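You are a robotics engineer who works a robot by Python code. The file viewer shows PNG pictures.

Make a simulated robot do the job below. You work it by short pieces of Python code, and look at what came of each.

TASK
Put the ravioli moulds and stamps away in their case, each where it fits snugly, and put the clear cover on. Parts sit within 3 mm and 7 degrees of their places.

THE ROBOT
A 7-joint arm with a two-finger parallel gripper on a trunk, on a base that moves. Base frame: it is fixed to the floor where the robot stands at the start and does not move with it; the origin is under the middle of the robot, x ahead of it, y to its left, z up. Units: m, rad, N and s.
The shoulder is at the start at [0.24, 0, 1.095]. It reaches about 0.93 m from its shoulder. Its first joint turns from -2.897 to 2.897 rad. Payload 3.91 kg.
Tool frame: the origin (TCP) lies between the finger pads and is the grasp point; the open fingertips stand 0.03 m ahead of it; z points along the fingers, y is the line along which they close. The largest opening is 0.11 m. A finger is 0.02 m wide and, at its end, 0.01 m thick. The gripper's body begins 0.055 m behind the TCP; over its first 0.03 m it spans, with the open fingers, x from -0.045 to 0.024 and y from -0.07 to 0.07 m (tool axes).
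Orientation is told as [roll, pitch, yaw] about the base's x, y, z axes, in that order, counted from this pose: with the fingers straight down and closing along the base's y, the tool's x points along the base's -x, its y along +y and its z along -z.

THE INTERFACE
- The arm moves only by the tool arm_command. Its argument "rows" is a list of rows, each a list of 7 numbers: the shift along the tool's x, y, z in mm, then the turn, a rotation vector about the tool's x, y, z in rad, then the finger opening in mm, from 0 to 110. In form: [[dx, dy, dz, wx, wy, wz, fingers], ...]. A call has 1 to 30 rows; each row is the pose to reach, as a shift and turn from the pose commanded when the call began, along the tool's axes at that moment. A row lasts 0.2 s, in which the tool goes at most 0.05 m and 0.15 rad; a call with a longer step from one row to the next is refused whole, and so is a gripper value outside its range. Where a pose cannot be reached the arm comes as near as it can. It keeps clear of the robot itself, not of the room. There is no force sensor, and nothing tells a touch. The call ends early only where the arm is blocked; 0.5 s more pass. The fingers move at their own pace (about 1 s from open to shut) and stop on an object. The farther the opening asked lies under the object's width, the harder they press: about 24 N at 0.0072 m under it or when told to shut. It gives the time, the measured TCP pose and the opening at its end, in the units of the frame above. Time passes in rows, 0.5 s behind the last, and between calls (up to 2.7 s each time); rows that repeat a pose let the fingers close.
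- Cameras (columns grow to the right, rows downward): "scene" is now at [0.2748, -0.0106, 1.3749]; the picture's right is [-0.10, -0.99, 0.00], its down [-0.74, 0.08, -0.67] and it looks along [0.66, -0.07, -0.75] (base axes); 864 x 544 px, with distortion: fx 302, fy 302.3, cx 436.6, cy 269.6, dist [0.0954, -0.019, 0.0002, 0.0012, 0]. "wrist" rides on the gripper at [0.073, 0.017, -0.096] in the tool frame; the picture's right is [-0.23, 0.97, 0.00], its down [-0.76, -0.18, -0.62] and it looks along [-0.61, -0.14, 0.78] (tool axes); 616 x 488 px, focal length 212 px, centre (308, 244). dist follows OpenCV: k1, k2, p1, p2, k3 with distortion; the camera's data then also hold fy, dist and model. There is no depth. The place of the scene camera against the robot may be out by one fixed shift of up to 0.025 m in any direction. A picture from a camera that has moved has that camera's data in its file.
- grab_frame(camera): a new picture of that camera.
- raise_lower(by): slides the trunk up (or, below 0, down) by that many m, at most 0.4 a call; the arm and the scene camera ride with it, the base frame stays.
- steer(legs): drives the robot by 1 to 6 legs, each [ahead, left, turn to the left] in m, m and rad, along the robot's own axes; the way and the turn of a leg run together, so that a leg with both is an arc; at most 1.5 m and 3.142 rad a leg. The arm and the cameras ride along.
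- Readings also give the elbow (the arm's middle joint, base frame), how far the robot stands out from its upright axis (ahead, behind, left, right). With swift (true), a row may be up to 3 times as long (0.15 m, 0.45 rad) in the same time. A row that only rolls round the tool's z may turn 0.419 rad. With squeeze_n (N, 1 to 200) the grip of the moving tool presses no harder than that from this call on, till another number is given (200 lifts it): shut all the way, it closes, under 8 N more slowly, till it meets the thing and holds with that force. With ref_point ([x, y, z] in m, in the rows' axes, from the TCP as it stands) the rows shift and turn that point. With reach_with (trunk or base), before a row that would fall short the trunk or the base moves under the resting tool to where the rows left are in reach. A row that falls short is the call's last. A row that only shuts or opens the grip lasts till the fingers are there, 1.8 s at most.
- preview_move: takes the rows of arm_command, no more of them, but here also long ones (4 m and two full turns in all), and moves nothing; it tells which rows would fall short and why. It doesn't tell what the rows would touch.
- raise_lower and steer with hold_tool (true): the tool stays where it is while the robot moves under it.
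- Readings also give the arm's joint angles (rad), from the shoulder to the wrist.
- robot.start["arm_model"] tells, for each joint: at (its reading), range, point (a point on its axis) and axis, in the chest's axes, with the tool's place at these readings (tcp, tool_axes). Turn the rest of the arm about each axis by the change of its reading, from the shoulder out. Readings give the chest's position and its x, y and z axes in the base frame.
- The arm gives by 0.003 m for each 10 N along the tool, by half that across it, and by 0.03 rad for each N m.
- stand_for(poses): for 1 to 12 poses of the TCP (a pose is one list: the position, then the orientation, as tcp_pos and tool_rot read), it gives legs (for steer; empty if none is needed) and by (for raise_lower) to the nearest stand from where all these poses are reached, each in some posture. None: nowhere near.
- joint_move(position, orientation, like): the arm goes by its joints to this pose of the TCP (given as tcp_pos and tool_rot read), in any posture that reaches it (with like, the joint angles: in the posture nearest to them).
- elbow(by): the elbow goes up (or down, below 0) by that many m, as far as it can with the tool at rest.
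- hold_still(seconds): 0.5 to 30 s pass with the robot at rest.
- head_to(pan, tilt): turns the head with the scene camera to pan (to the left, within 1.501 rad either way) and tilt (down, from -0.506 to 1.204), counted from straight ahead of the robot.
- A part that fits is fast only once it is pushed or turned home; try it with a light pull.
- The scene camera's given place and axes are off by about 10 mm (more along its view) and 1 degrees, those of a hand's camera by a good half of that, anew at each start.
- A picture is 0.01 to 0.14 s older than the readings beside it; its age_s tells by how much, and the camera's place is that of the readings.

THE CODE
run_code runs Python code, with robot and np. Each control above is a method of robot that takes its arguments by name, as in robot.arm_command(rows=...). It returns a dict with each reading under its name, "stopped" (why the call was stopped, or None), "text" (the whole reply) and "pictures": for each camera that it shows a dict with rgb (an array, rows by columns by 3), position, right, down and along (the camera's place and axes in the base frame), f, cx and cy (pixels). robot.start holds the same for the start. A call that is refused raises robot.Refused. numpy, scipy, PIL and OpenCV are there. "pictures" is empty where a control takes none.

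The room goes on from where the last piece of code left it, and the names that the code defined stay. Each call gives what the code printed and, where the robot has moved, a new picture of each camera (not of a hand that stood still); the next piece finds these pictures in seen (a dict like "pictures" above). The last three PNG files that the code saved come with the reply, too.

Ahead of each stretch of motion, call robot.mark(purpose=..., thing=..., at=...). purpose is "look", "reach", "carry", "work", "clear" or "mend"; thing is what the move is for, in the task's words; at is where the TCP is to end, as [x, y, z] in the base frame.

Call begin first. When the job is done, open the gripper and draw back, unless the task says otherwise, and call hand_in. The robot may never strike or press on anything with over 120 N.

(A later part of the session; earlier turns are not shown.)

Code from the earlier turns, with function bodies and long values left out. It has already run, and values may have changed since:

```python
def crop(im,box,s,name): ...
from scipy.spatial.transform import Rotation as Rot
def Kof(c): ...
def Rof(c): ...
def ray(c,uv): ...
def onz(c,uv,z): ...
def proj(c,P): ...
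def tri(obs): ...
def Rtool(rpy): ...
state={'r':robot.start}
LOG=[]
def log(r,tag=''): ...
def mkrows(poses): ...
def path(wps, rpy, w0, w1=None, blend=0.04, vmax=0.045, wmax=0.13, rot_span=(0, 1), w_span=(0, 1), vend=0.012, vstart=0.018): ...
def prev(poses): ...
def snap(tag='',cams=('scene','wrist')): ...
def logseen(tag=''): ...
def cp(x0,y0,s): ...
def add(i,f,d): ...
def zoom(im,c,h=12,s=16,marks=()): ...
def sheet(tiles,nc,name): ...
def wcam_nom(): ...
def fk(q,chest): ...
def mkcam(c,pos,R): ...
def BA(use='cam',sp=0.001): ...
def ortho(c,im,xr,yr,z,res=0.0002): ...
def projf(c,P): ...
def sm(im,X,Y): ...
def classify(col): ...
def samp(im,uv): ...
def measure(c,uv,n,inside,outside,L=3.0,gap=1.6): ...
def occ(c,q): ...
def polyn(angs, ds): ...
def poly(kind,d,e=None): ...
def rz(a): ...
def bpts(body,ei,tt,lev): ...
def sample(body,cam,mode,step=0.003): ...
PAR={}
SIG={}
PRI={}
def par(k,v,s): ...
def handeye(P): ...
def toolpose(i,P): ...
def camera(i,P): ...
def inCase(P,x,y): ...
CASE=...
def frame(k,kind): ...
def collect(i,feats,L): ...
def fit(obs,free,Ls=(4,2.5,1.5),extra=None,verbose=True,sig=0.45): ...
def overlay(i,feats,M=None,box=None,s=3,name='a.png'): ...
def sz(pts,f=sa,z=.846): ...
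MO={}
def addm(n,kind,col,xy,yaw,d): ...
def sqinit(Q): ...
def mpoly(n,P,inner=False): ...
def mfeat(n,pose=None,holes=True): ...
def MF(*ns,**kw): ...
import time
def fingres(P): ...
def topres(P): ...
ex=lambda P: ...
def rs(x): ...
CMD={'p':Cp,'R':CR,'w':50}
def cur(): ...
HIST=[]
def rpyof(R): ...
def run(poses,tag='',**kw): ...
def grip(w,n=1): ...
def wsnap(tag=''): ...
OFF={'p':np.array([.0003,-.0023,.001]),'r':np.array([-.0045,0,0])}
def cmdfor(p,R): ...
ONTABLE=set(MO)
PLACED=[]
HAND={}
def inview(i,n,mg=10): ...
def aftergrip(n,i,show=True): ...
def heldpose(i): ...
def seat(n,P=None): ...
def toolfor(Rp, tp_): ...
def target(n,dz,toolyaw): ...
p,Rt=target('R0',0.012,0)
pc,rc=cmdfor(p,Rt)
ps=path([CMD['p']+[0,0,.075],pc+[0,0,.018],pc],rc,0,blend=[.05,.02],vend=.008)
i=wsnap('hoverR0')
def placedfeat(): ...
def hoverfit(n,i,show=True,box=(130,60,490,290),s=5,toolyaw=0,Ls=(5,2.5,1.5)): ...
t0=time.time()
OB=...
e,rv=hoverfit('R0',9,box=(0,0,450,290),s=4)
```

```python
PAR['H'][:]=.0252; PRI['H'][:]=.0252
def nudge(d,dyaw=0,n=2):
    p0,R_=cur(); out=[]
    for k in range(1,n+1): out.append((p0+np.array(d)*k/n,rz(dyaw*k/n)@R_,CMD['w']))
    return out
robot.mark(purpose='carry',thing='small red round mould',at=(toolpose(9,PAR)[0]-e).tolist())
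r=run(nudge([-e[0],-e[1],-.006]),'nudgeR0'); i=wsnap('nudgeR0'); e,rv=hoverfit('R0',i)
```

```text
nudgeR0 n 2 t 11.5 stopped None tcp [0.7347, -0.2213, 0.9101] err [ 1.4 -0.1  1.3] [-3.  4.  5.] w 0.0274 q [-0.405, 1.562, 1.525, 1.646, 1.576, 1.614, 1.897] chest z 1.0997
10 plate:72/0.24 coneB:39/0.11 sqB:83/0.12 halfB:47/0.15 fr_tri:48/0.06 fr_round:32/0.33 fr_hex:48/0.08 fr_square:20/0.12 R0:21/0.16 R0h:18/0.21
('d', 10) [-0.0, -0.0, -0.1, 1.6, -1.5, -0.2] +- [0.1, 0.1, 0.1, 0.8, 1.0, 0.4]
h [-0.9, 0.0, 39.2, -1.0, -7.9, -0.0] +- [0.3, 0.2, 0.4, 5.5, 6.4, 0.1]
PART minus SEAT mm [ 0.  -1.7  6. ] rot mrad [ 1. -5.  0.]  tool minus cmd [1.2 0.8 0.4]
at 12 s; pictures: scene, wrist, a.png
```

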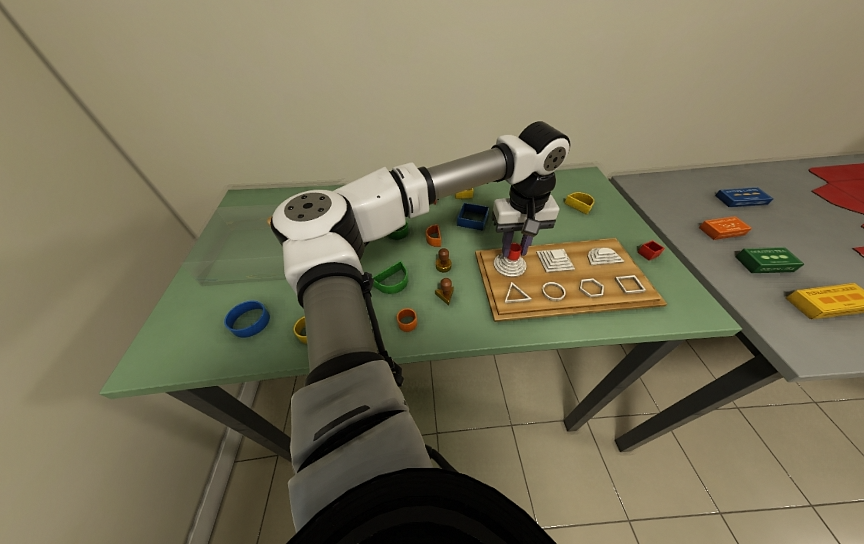

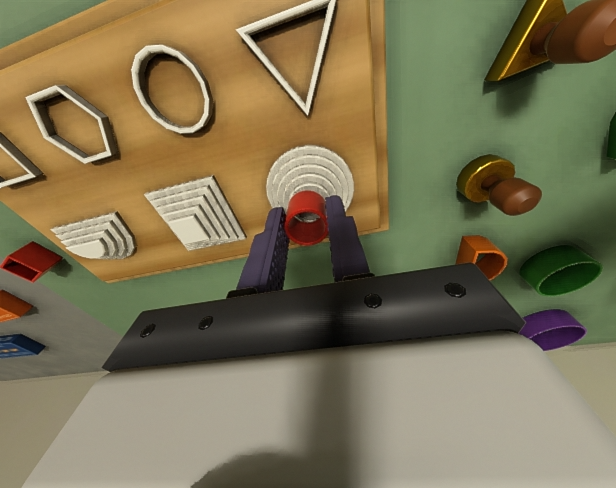

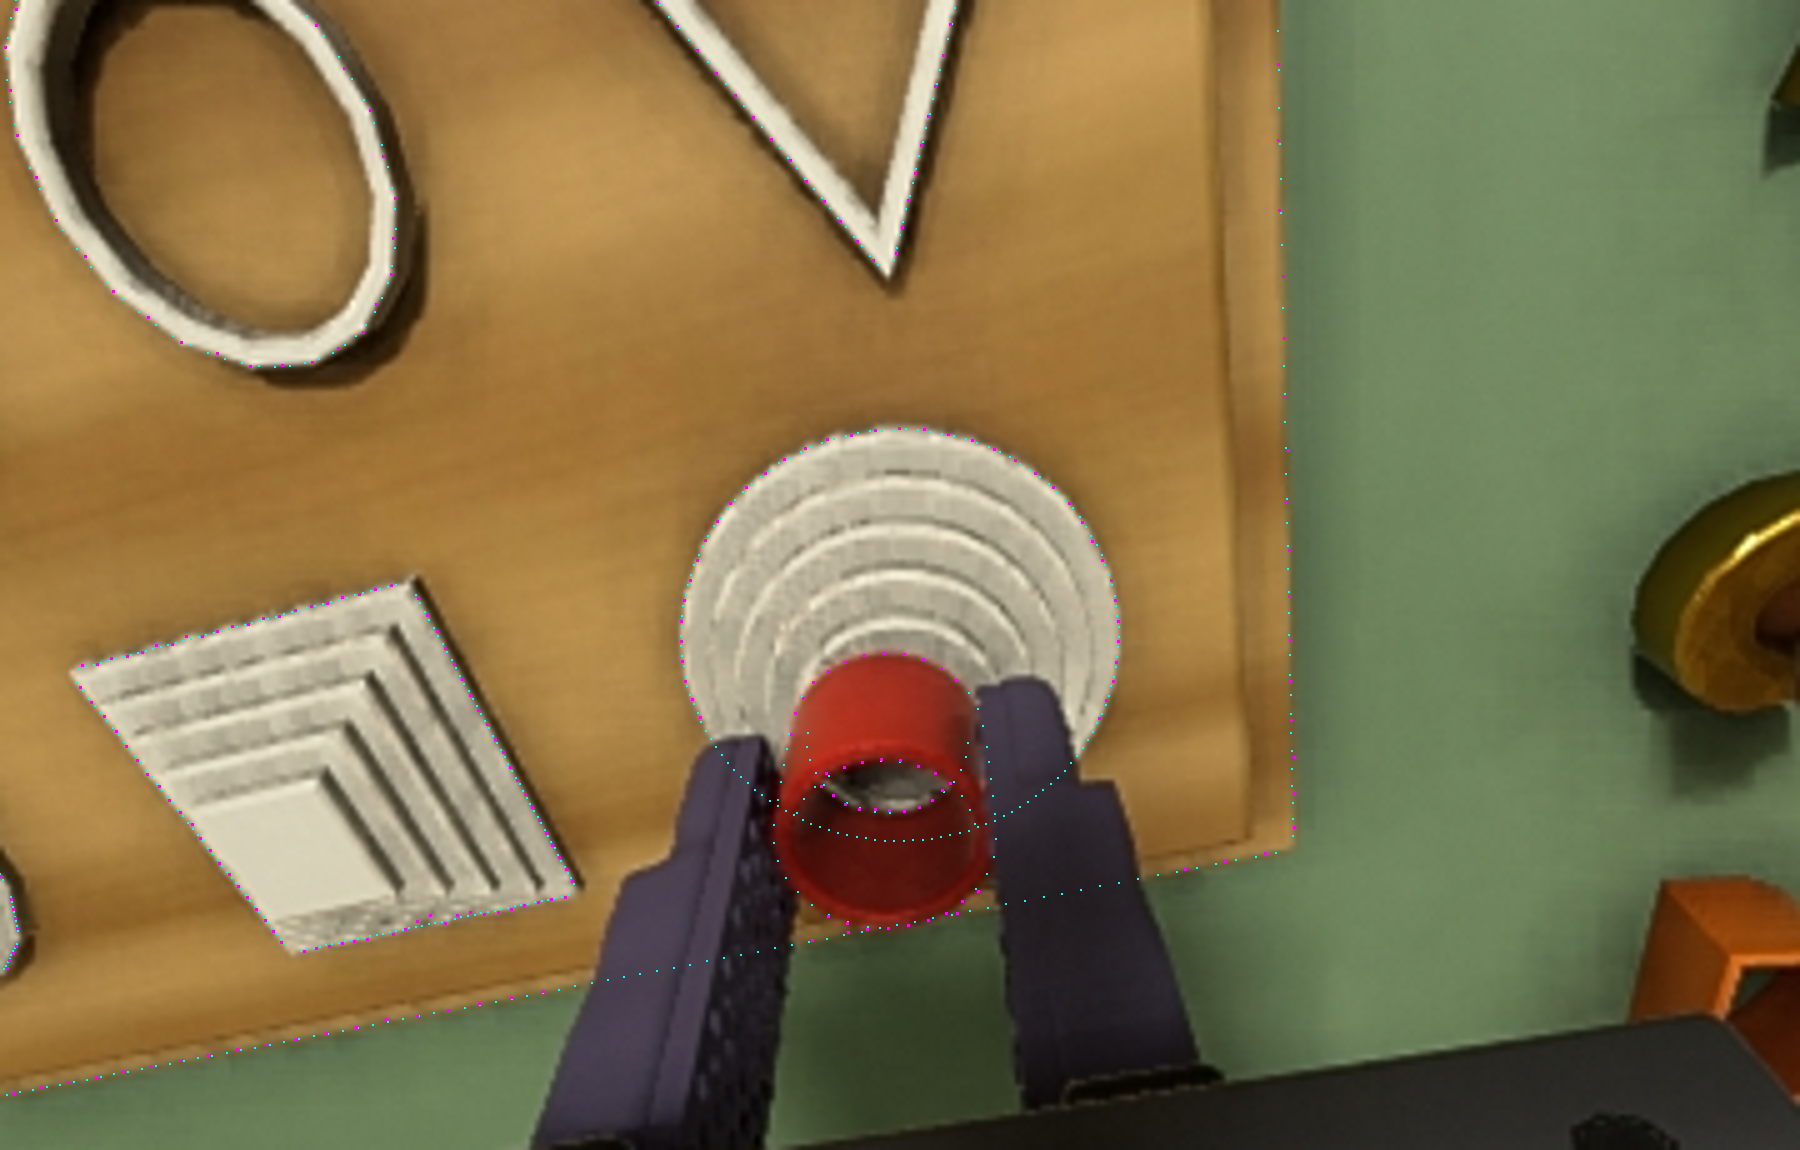

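```python
p0,R_=cur()
ps=[(p0+[0,.0017,-.001],R_,0),(p0+[0,.0017,-.0058],R_,0)]
r=run(ps,'seatR0'); i=wsnap('seatR0'); e,rv=hoverfit('R0',i)
```

```text
seatR0 n 2 t 12.2 stopped None tcp [0.7352, -0.2197, 0.9032] err [ 1.9 -0.2  0.2] [-3.  2.  5.] w 0.0275 q [-0.408, 1.555, 1.534, 1.648, 1.583, 1.606, 1.899] chest z 1.0998
11 plate:71/0.28 coneB:37/0.16 sqB:84/0.14 halfB:51/0.17 fr_tri:47/0.05 fr_round:32/0.33 fr_hex:48/0.09 fr_square:15/0.07 R0:21/0.10 R0h:17/0.27
('d', 11) [-0.9, 0.4, 1.3, 1.9, -1.3, -0.6] +- [0.1, 0.1, 0.1, 0.8, 1.0, 0.4]
h [-0.9, -0.0, 39.1, -0.5, -10.4, -0.0] +- [0.3, 0.2, 0.4, 5.6, 6.9, 0.1]
PART minus SEAT mm [ 0.2 -0.5  1.6] rot mrad [ 2. -7. -0.]  tool minus cmd [1.5 0.3 1.7]
at 12 s; pictures: scene, wrist, a.png
```

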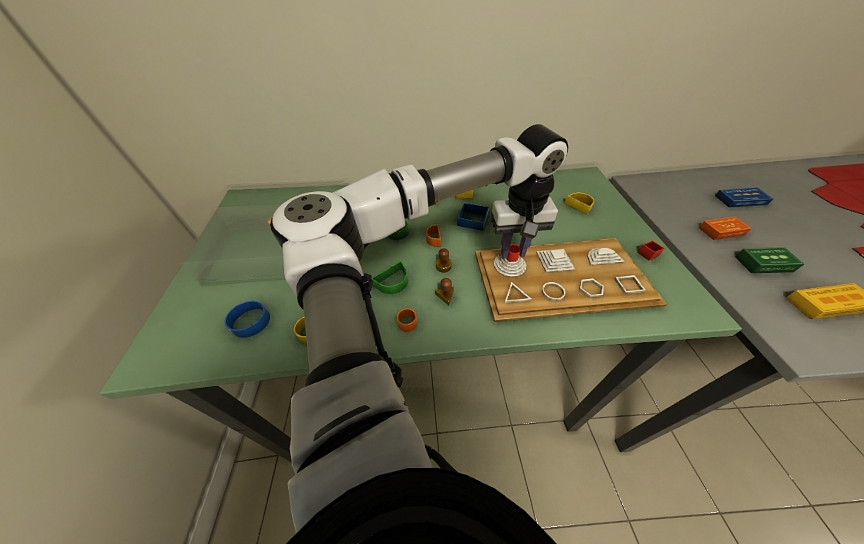

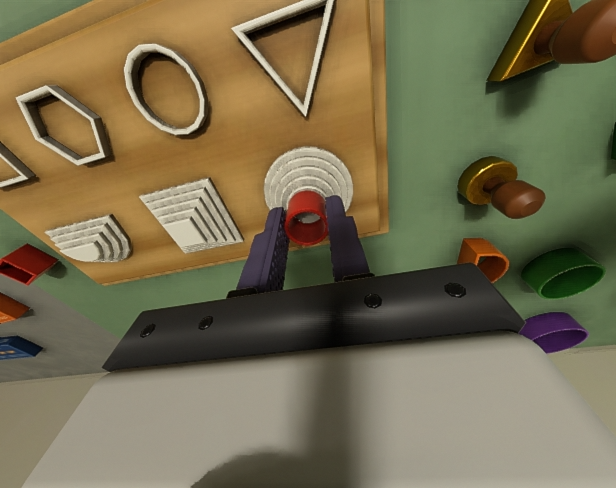

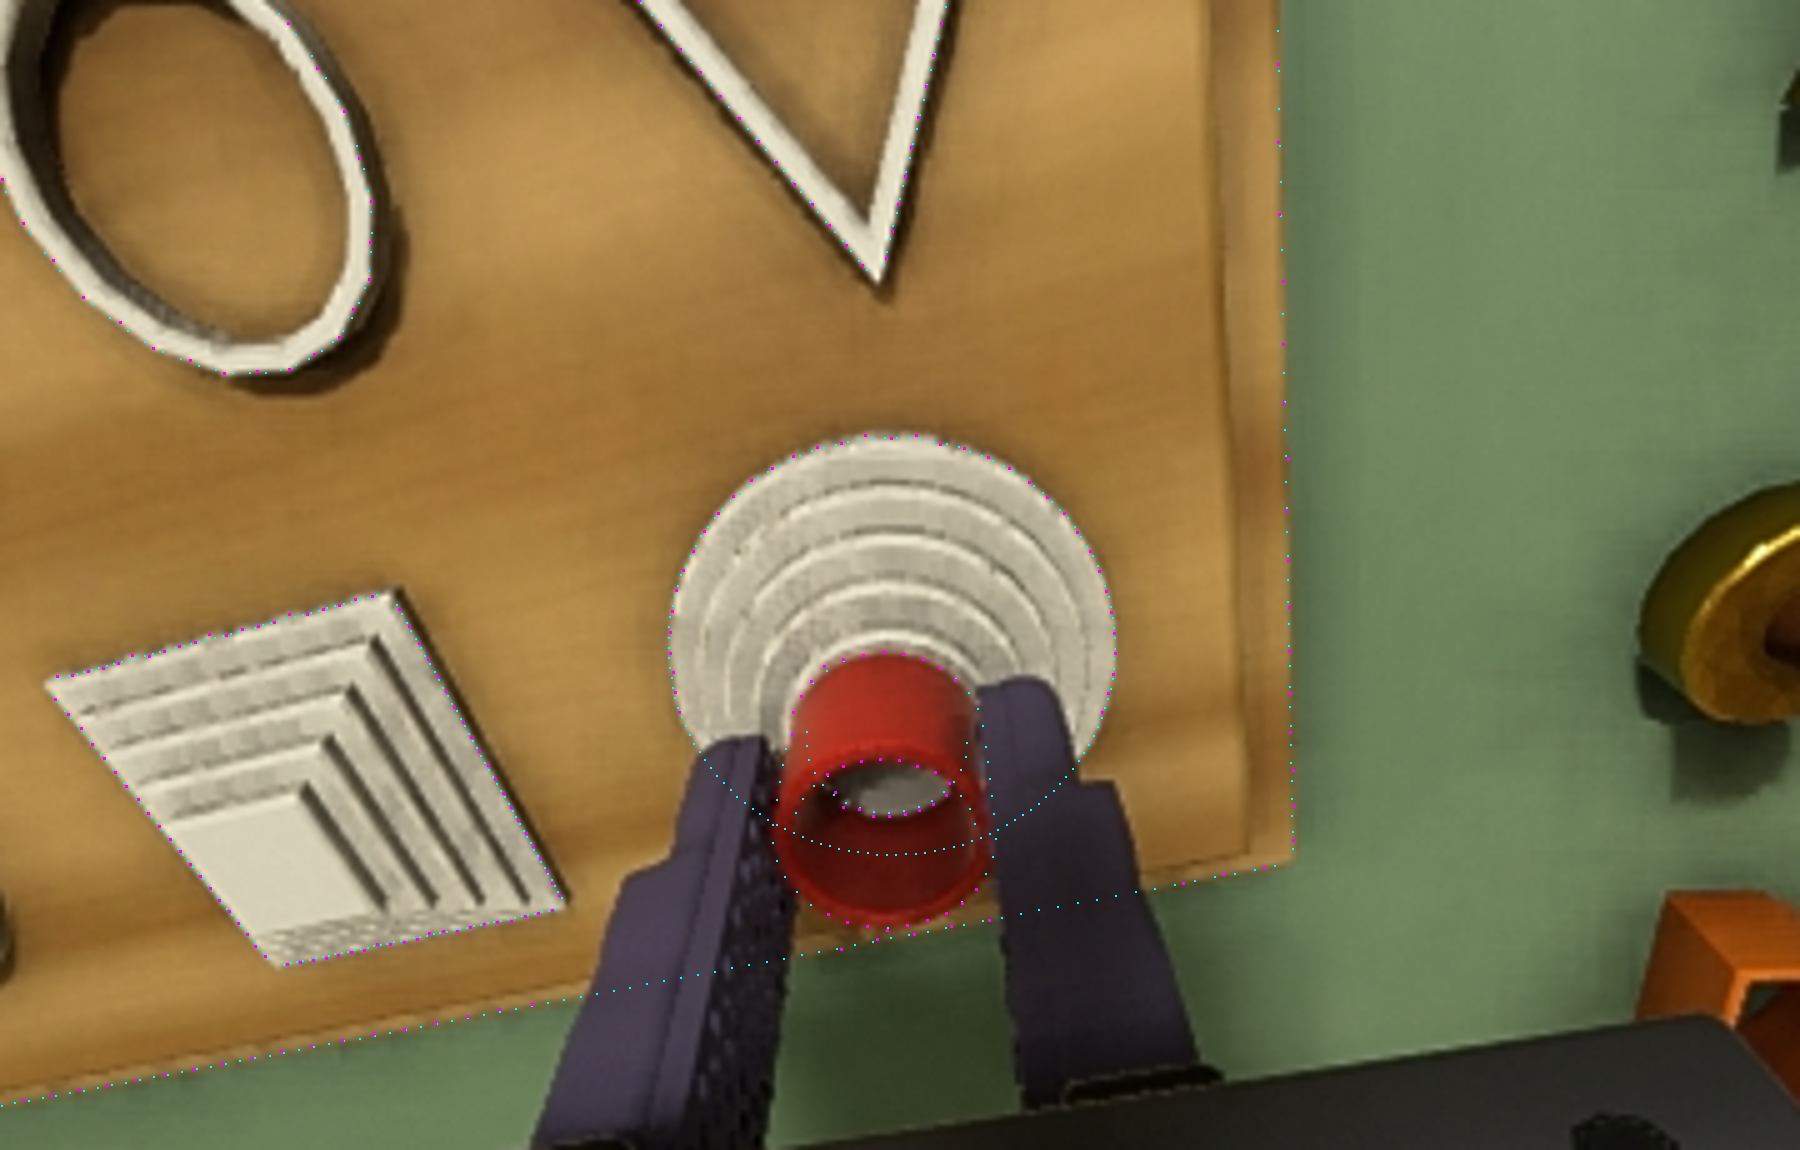

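```python
OFF={'p':np.array([.0012,0,.001]),'r':np.array([-.004,.002,.003])}
def pathfrom(pose,*a,**k):
    sv=dict(CMD); CMD.update(p=pose[0],R=pose[1])
    try: return path(*a,**k)
    finally: CMD.update(sv)
def release(dz,extra=12):
    p0,R_=cur(); w=state['r']['gripper_width']*1000+extra; p=p0+[0,0,-dz]
    return ([(p,R_,0)] if dz>0 else [])+[(p,R_,w)]
def setplaced(n):
    R,t=seat(n); par(n,[t[0],t[1],PAR['case'][2]],[.002,.002,.03 if MO[n]['kind']!='round' else 1e-4]); PLACED.append(n)
def togrip(pre,p,yaw,wopen,zc=0.955,up=0.03,vend=.008,close=True):
    s=pre[-1] if pre else (*cur(),CMD['w']); pc,rc=cmdfor(p,Rtool([0,0,yaw]))
    a_=np.r_[s[0][:2],max(zc,s[0][2]+up)]; b_=np.r_[pc[:2],zc]
    ps=pre+pathfrom(s,[a_,b_,pc],rc,s[2],wopen,blend=[(a_[2]-s[0][2])*.6,(zc-pc[2])*.6],rot_span=(.12,.8),w_span=(.15,.6),vend=vend)
    if close: ps.append((ps[-1][0],ps[-1][1],0))
    return ps
NAME={'R':'round mould','S':'square mould','D':'half-round mould'}
def nm(n): return MO[n]['col']+' '+NAME[n[0]] if n[0] in NAME else MO[n]['name']
def letgo(n,dz,extra=12):
    robot.mark(purpose='clear',thing=nm(n),at=CMD['p'].tolist())
    r=run(release(dz,extra),'open'+n); setplaced(n); return r
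ps=togrip(release(.0012),np.r_[PAR['R1'][:2],.856],0,56)
print(len(ps)); prev(ps)
```

```text
14
every row is in reach
at 12 s; pictures: scene, wrist
```

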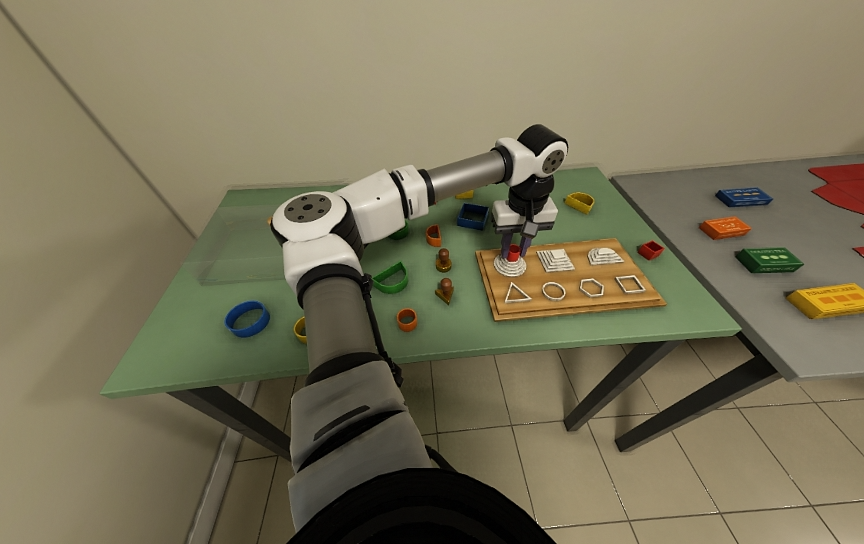

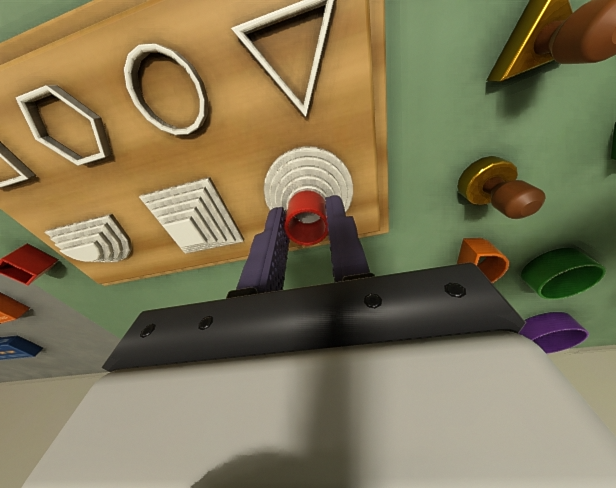

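```python
def togrip(p,yaw,wopen,zc=0.965,rise=0.028,fall=0.048,close=True,via=()):
    p0,_=cur(); pc,rc=cmdfor(p,Rtool([0,0,yaw])); za=max(zc,p0[2]+rise+.02)
    wp=[np.r_[p0[:2],za],*via,np.r_[pc[:2],zc],pc]; bl=[za-p0[2]-rise]+[.05]*len(via)+[zc-pc[2]-fall]
    ps=path2(wp,rc,CMD['w'],wopen,bl,rise,fall)
    if close: ps.append((ps[-1][0],ps[-1][1],0))
    return ps
def path2(wps,rpy,w0,w1,bl,rise,fall,vmax=.046,wmax=.135,vend=.007,vstart=.012,yawturn=None):
    p0,Rc=cur(); P=[p0]+[np.array(w,float) for w in wps]; pts=[P[0]]
    for i in range(1,len(P)-1):
        a,b,c=P[i-1],P[i],P[i+1]; la,lc=np.linalg.norm(b-a),np.linalg.norm(c-b)
        ra=bl[i-1] if i==1 else min(max(bl[i-1],.05),la*.5); rc=bl[i-1] if i==len(P)-2 else min(max(bl[i-1],.05),lc*.5)
        A=b+(a-b)/la*min(ra,la); C=b+(c-b)/lc*min(rc,lc)
        for t in np.linspace(0,1,21): pts.append((1-t)**2*A+2*t*(1-t)*b+t*t*C)
    pts.append(P[-1]); pts=np.array(pts); s=np.r_[0,np.cumsum(np.linalg.norm(np.diff(pts,axis=0),axis=1)+1e-9)]; L=s[-1]
    e0=rpyof(Rc); e1=np.array(rpy,float); de=e1-e0; de[2]=(de[2]+np.pi)%(2*np.pi)-np.pi
    if yawturn is not None: de[2]+=2*np.pi*np.round((yawturn-de[2])/(2*np.pi))
    d=np.linspace(0,L,800); fr=np.clip((d-rise)/max(L-rise-fall,1e-3),0,1); fw=np.clip(fr*1.6,0,1)
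    v=np.minimum(vmax,np.minimum(np.sqrt(vstart**2+2*0.014*d),np.sqrt(vend**2+2*0.008*(L-d))))
    dt=np.maximum(np.diff(d)/v[1:],np.diff(fr)*np.linalg.norm(de)/wmax); T=np.r_[0,np.cumsum(dt)]; n=int(np.ceil(T[-1]))
    out=[]
    for x in np.interp(np.arange(1,n+1)/n*T[-1],T,d):
        out.append((np.array([np.interp(x,s,pts[:,k]) for k in range(3)]),Rtool(e0+de*np.interp(x,d,fr)),w0+(w1-w0)*np.interp(x,d,fw)))
    return out
def pick(n,yaw=0,margin=20,z=.856,xy=None,width=None,**k):
    p=np.r_[PAR[n][:2] if xy is None else xy,z]; w=(width or 2000*PAR[n+'_d'][0])+margin
    ps=togrip(p,yaw,min(w,110),**k)
    pv=robot.preview_move(rows=mkrows(ps))['text']
    if not pv.startswith('every row'): print(pv); return None
    robot.mark(purpose='reach',thing=nm(n),at=p.tolist())
    run(ps,'grip'+n,squeeze_n=12); return wsnap('grip'+n)
letgo('R0',.0012)
i=pick('R1'); aftergrip('R1',i)
print(np.array([p[0] for p in HIST[-1]['poses']]).round(3))
```

```text
openR0 n 2 t 13.0 stopped None tcp [0.7336, -0.2192, 0.903] err [0.3 0.3 1.2] [-5.  2.  5.] w 0.0396 q [-0.41, 1.553, 1.538, 1.653, 1.587, 1.604, 1.895] chest z 1.0997
gripR1 n 13 t 17.3 stopped None tcp [0.6093, 0.0217, 0.8533] err [-3.1  0.4 -1.7] [1. 5. 1.] w 0.0383 q [-1.185, 1.504, 1.656, 2.253, 1.677, 1.553, 2.072] chest z 1.0993
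12 R1:25/0.14 R1h:17/0.17 plate:14/1.39 coneB:18/0.20 sqB:53/0.22 halfB:6/0.13 fr_tri:54/0.21 fr_round:15/0.36
('d', 12) [0.2, -0.2, 0.5, -0.5, -0.4, 1.2] +- [0.4, 0.5, 0.4, 1.0, 1.4, 1.3]
R1 [615.5, 21.2, 0.0] +- [0.4, 0.5, 0.1]
R1_d [19.4] +- [0.1]
in hand [-6.  -0.1 35.   0.   0.   0. ]
[[ 0.733 -0.22   0.921]
 [ 0.73  -0.213  0.951]
 [ 0.712 -0.177  0.965]
 [ 0.692 -0.137  0.965]
 [ 0.672 -0.097  0.965]
 [ 0.652 -0.057  0.965]
 [ 0.631 -0.017  0.963]
 [ 0.616  0.013  0.941]
 [ 0.612  0.021  0.909]
 [ 0.612  0.021  0.883]
 [ 0.612  0.021  0.865]
 [ 0.612  0.021  0.855]
 [ 0.612  0.021  0.855]]
at 17 s; pictures: scene, wrist, a.png
```

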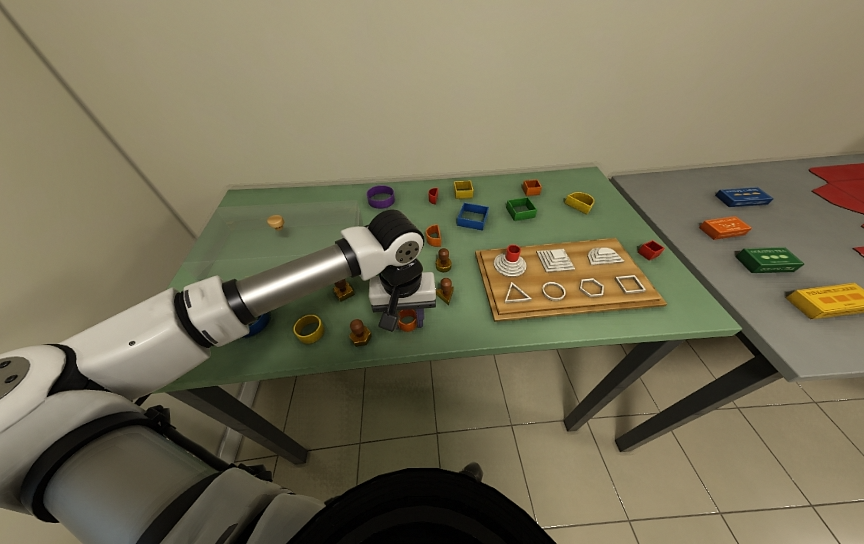

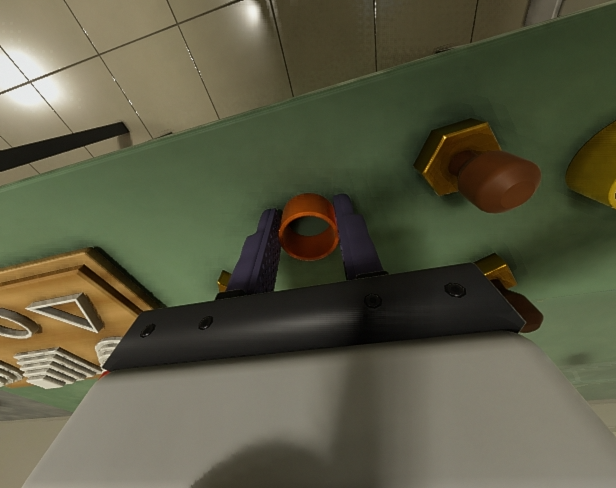

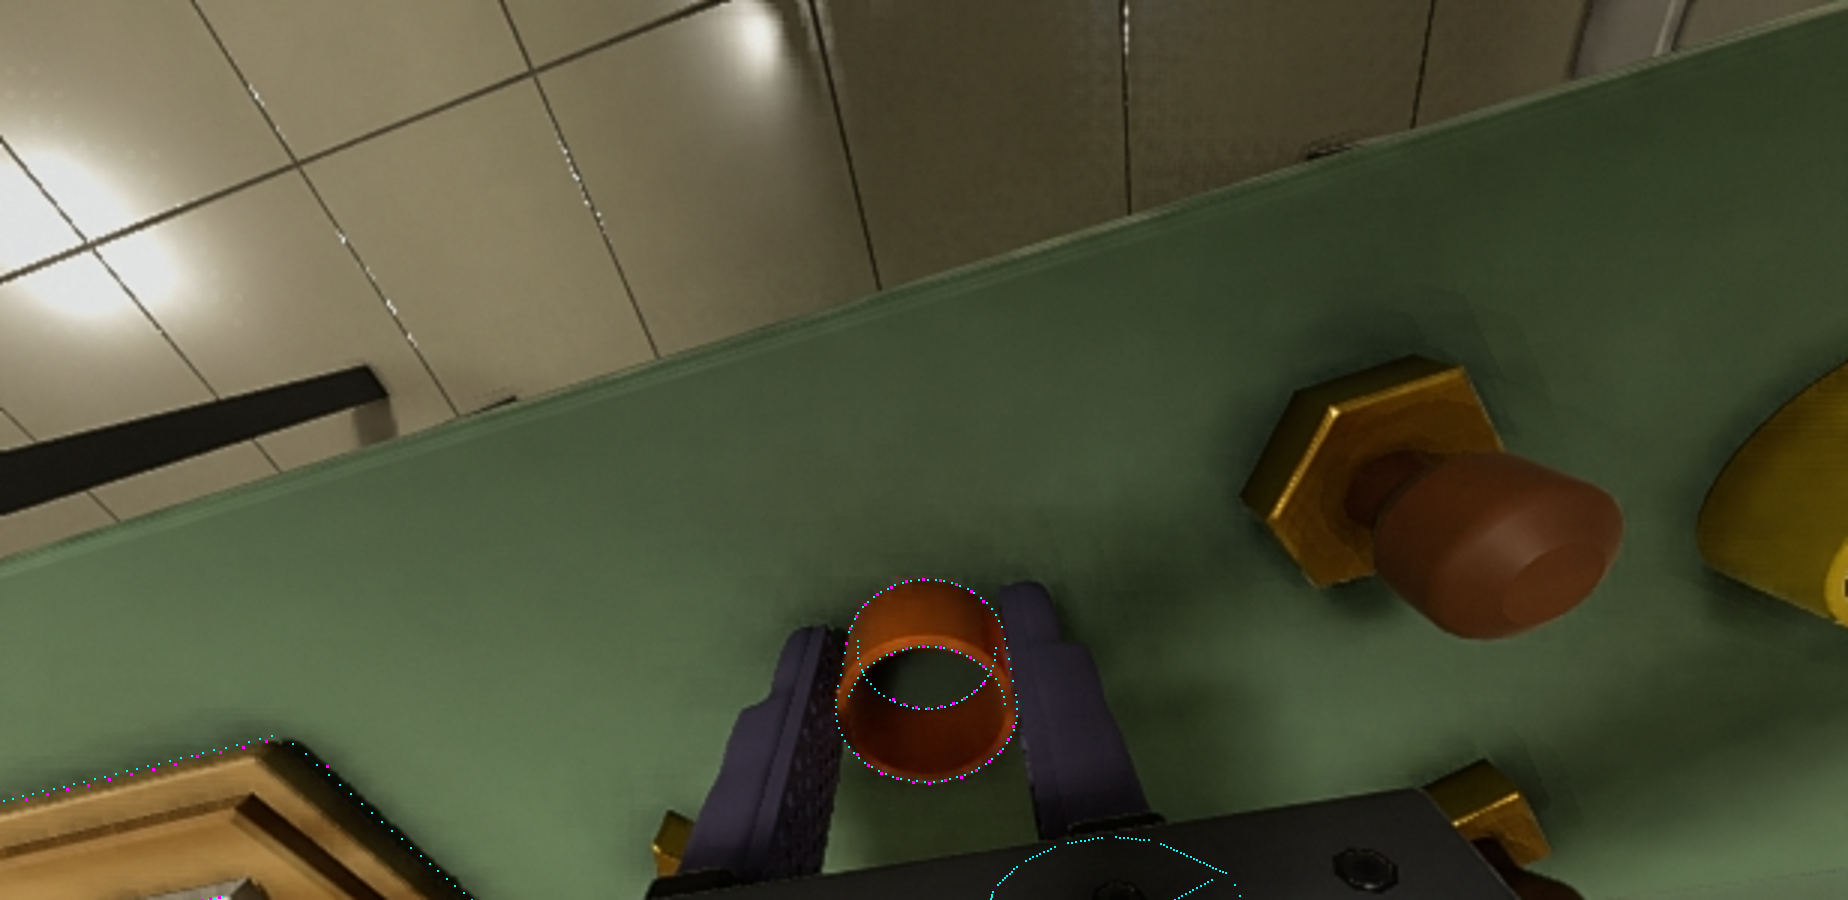

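```python
def carry(n,dz,toolyaw=0,zc=0.975,rise=.03,fall=.016,via=(),yawturn=None):
    p,Rt=target(n,dz,toolyaw); pc,rc=cmdfor(p,Rt); p0,_=cur(); zc=max(zc,pc[2]+fall+.012)
    ps=path2([np.r_[p0[:2],zc],*via,np.r_[pc[:2],zc],pc],rc,0,0,[zc-p0[2]-rise]+[.05]*len(via)+[zc-pc[2]-fall],rise,fall,vend=.005,yawturn=yawturn)
    pv=robot.preview_move(rows=mkrows(ps))['text']
    if not pv.startswith('every row'): print(pv); return None
    robot.mark(purpose='carry',thing=nm(n),at=p.tolist())
    run(ps,'hover'+n); return wsnap('hover'+n)
i=carry('R1',.036); e,rv=hoverfit('R1',i)
print(np.array([p[0] for p in HIST[-1]['poses']]).round(3))
```

```text
hoverR1 n 12 t 20.1 stopped None tcp [0.7289, -0.2177, 0.9291] err [0.5 1.1 0.1] [-2.  2.  1.] w 0.0378 q [-0.412, 1.649, 1.555, 1.663, 1.491, 1.587, 1.892] chest z 1.0993
13 plate:80/0.25 coneB:37/0.12 sqB:78/0.16 halfB:49/0.15 fr_tri:54/0.05 fr_round:32/0.25 fr_hex:48/0.07 fr_square:36/0.16 R1:22/0.18 R1h:17/0.18
('d', 13) [-0.3, -1.1, 0.5, 0.2, 0.0, 0.9] +- [0.1, 0.1, 0.2, 0.8, 1.1, 0.4]
h [-6.3, -0.0, 35.1, 0.6, -3.9, -0.0] +- [0.3, 0.2, 0.4, 5.2, 8.0, 0.1]
PART minus SEAT mm [-0.8  0.1 35.6] rot mrad [ 4. -5.  0.]  tool minus cmd [0.1 0.  0.7]
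[[ 0.612  0.021  0.873]
 [ 0.613  0.02   0.905]
 [ 0.619  0.007  0.944]
 [ 0.635 -0.025  0.97 ]
 [ 0.654 -0.064  0.975]
 [ 0.673 -0.104  0.975]
 [ 0.692 -0.144  0.975]
 [ 0.709 -0.178  0.975]
 [ 0.722 -0.205  0.969]
 [ 0.728 -0.218  0.953]
 [ 0.728 -0.219  0.937]
 [ 0.728 -0.219  0.929]]
at 20 s; pictures: scene, wrist, a.png
```

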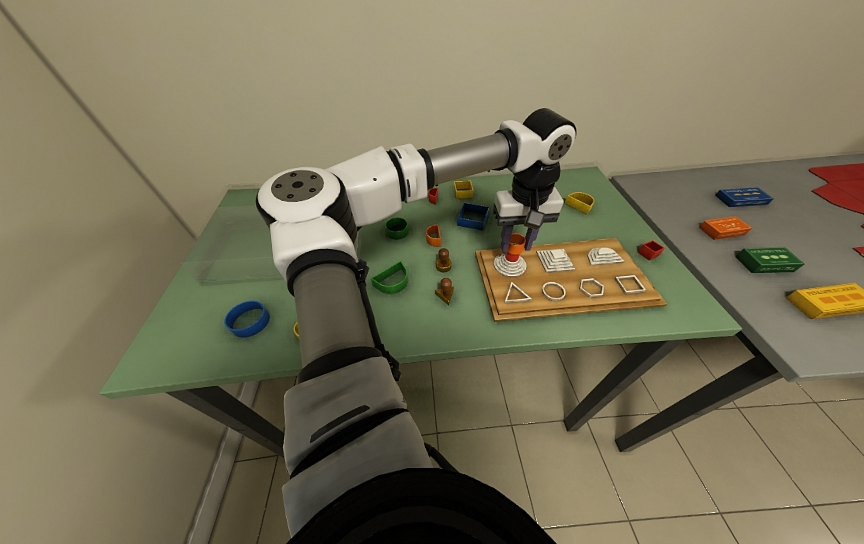

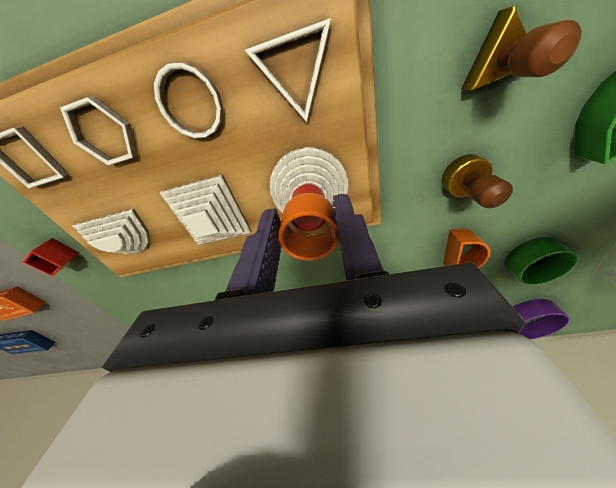

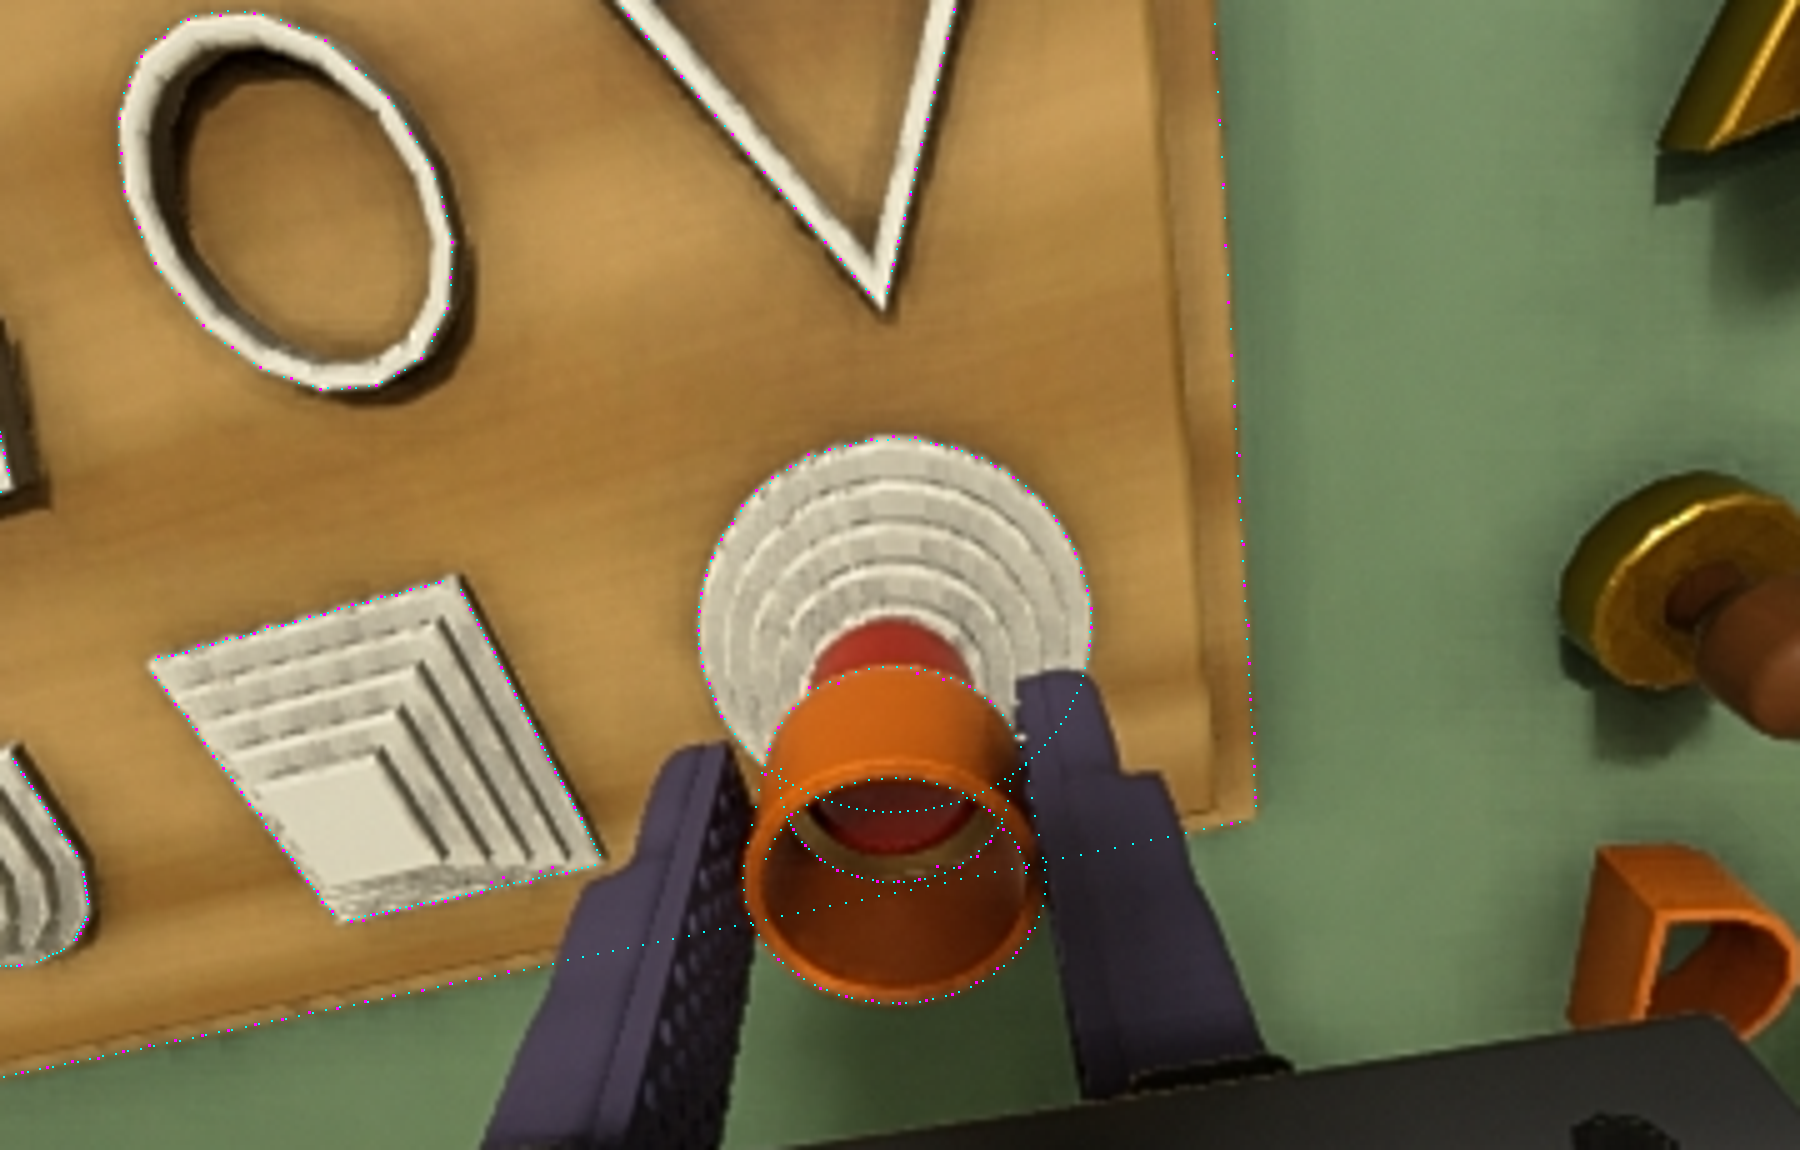

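```python
i2=wsnap('again'); print(LOG[i]['position'],LOG[i2]['position']); e2,rv2=hoverfit('R1',i2,show=False)
```

```text
[ 0.6559 -0.2002  1.0254] [ 0.6559 -0.2002  1.0254]
14 plate:80/0.24 coneB:37/0.12 sqB:78/0.16 halfB:49/0.16 fr_tri:54/0.04 fr_round:32/0.25 fr_hex:48/0.07 fr_square:36/0.15 R1:21/0.14 R1h:17/0.20
('d', 14) [-0.3, -1.1, 0.6, 0.3, -0.0, 0.9] +- [0.1, 0.1, 0.2, 0.8, 1.1, 0.4]
h [-6.2, -0.0, 35.1, 0.5, -3.6, -0.0] +- [0.3, 0.2, 0.4, 5.3, 8.0, 0.1]
PART minus SEAT mm [-0.9  0.2 35.6] rot mrad [ 4. -5.  0.]  tool minus cmd [0.1 0.  0.7]
at 20 s; pictures: none, as the robot has not moved
```

```python
def lower(n,e,rv,left=0.0,gain=0.8,tilt=False):
    p0,R_=cur(); h=e[2]-left
    dy=-rv[2] if MO[n]['kind']!='round' else 0
    dR=Rot.from_rotvec([-rv[0]*tilt,-rv[1]*tilt,dy]).as_matrix()
    arm=R_@PAR['h'][:3]; d=np.r_[-e[:2]*gain,0]-(dR@arm-arm)
    big=np.linalg.norm(e[:2])>.0015 or abs(dy)>.02
    zs=[.002 if big else .006]
    rem=[x for x in (.018,.007,.003,0) if h-x>zs[0]+.002]; zs+=[h-x for x in rem]
    ps=[(p0+d-[0,0,z],dR@R_,0) for z in zs]
    robot.mark(purpose='carry',thing=nm(n),at=ps[-1][0].tolist())
    run(ps,'seat'+n); return wsnap('seat'+n)
i=lower('R1',e,rv); e,rv=hoverfit('R1',i)
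```

```text
seatR1 n 5 t 21.4 stopped None tcp [0.7299, -0.2193, 0.8956] err [ 0.9 -0.3  2.1] [ 1.  2. -0.] w 0.0378 q [-0.407, 1.607, 1.604, 1.662, 1.536, 1.541, 1.892] chest z 1.0994
15 plate:58/0.18 coneB:32/0.13 sqB:80/0.26 halfB:48/0.14 fr_tri:53/0.06 fr_round:32/0.33 fr_hex:48/0.09 fr_square:10/0.05 R1:21/0.22 R1h:5/0.75
('d', 15) [-0.3, -0.0, 0.1, 1.3, -1.9, 1.5] +- [0.1, 0.1, 0.1, 0.8, 1.0, 0.4]
h [-6.0, -0.1, 34.9, -0.6, -3.0, -0.0] +- [0.3, 0.2, 0.4, 5.8, 9.6, 0.1]
PART minus SEAT mm [ 0.1 -0.7  1.3] rot mrad [ 4. -2.  0.]  tool minus cmd [ 0.7 -0.6  1.8]
at 21 s; pictures: scene, wrist, a.png
```

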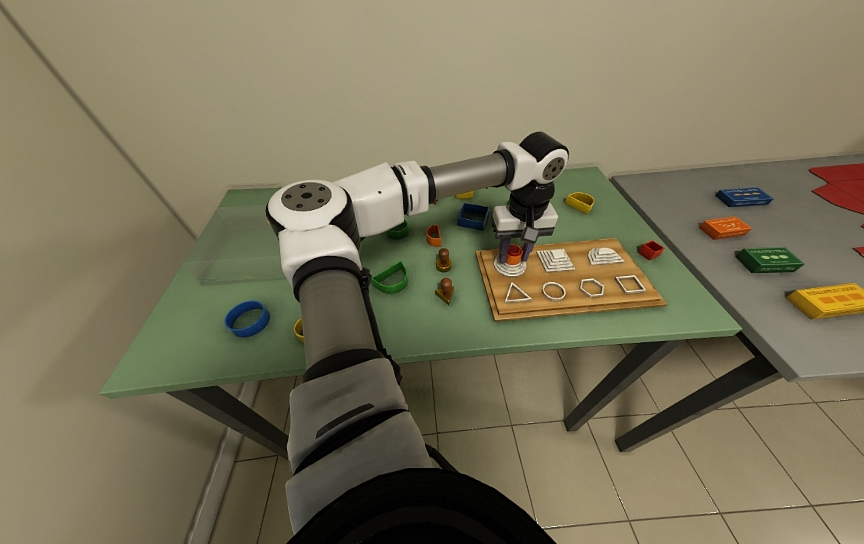

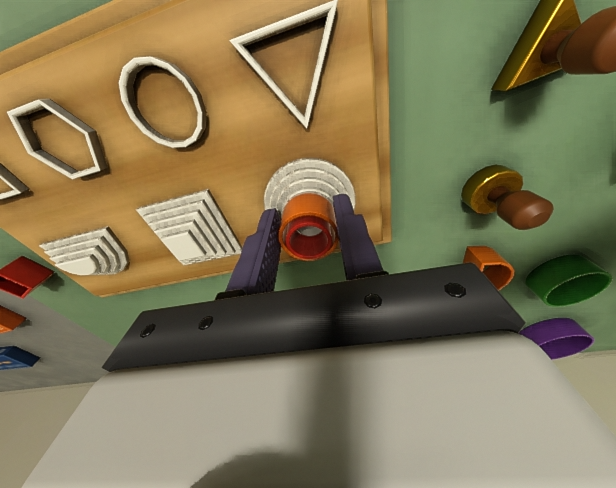

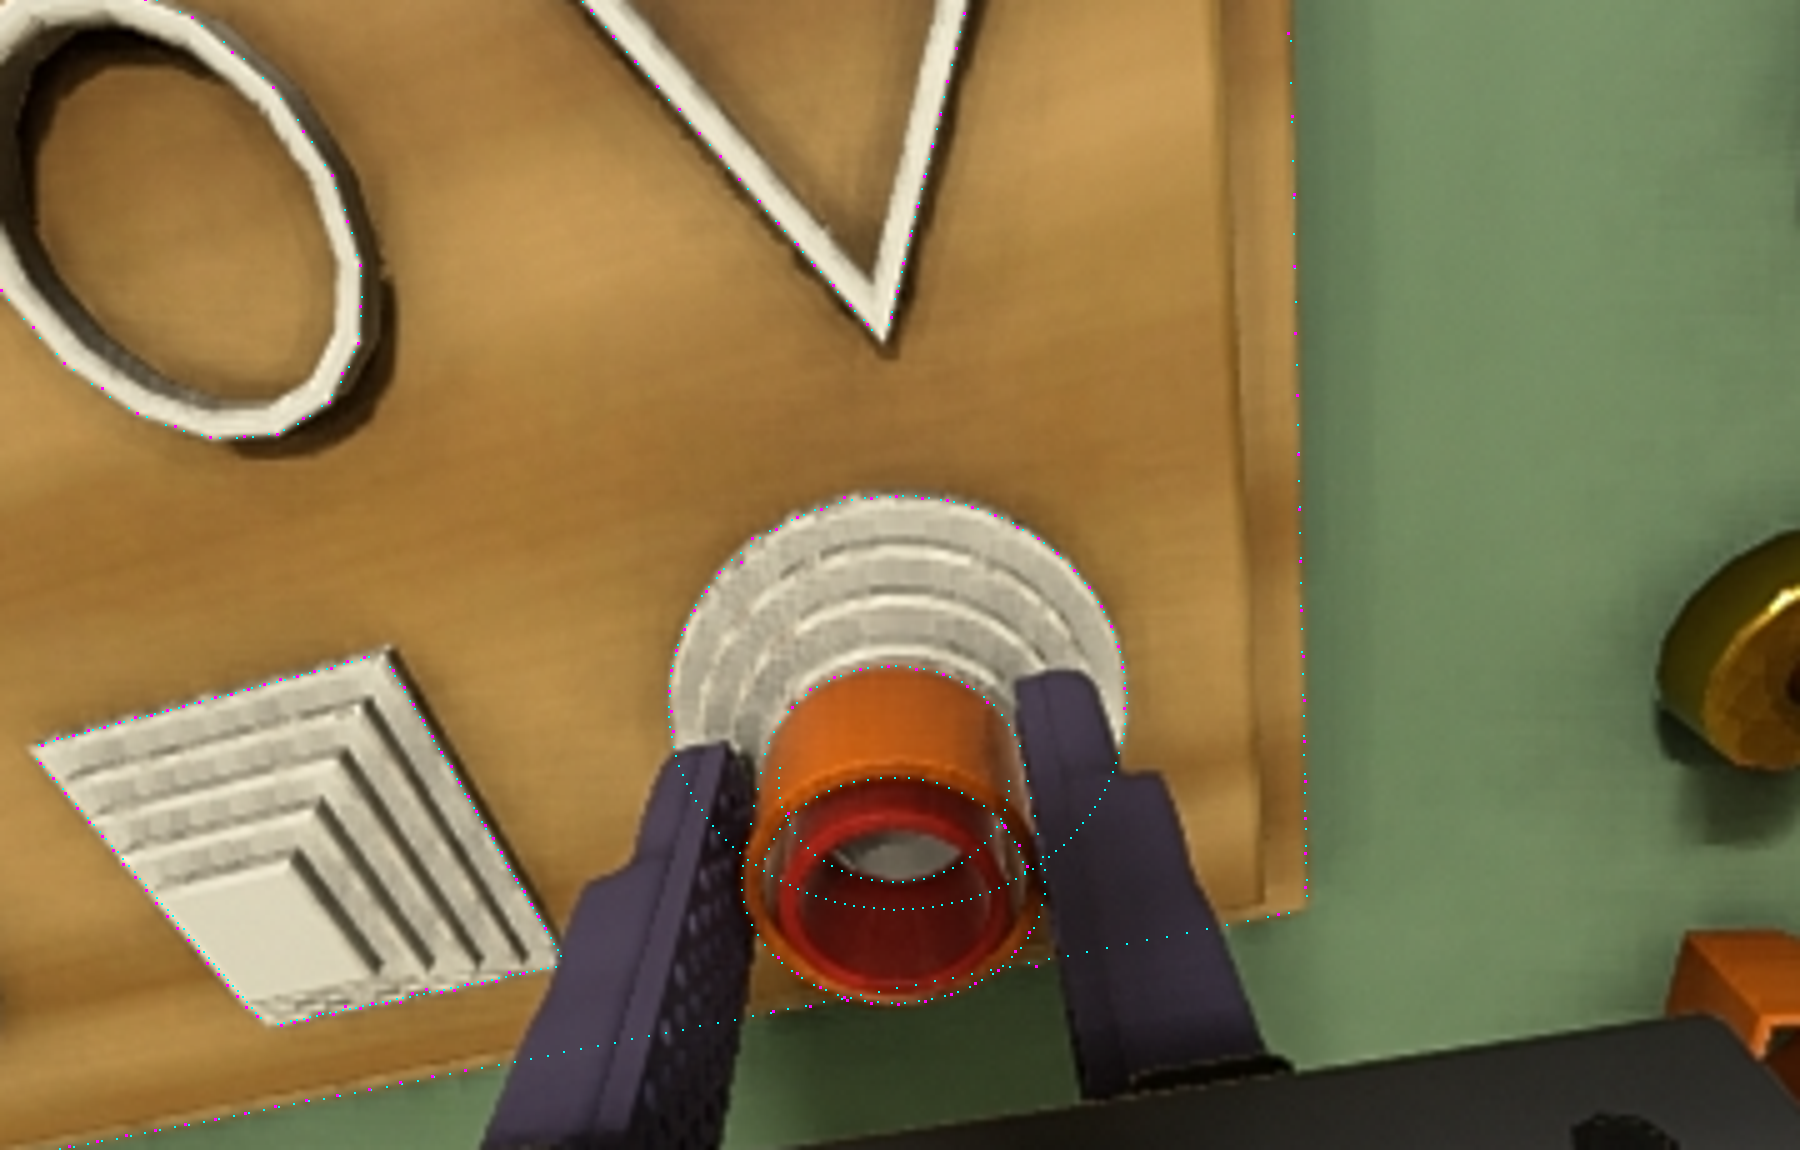

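```python
letgo('R1',.0008)
PAR['R2'][0]+=.002; PAR['R2_d'][:]=PRI['R2_d'][:]=.0243
i=pick('R2',xy=PAR['R2'][:2]+[.004,0],z=.858); aftergrip('R2',i)
```

```text
openR1 n 2 t 22.4 stopped None tcp [0.729, -0.2199, 0.893] err [-0.  -0.9  0.3] [-2.  1. -0.] w 0.0499 q [-0.407, 1.607, 1.604, 1.662, 1.538, 1.539, 1.89] chest z 1.0993
gripR2 n 17 t 27.5 stopped None tcp [0.62, 0.2101, 0.8573] err [ 1.  -1.1  0.3] [-2.  0. -2.] w 0.0481 q [-1.534, 1.468, 1.618, 2.047, 1.689, 1.576, 2.63] chest z 1.1018
16 R2:28/0.11 R2h:16/0.16 plate:21/1.32 coneB:14/0.24 R4:60/0.14 R4h:19/0.57
('d', 16) [-1.3, -0.3, -0.5, 0.8, 0.2, -1.3] +- [0.2, 0.2, 0.2, 0.6, 1.6, 1.3]
R2 [615.0, 209.4, -0.0] +- [0.2, 0.3, 0.1]
R2_d [24.3] +- [0.1]
in hand [ 3.8 -0.1 37.2  0.   0.   0. ]
at 28 s; pictures: scene, wrist, a.png
```

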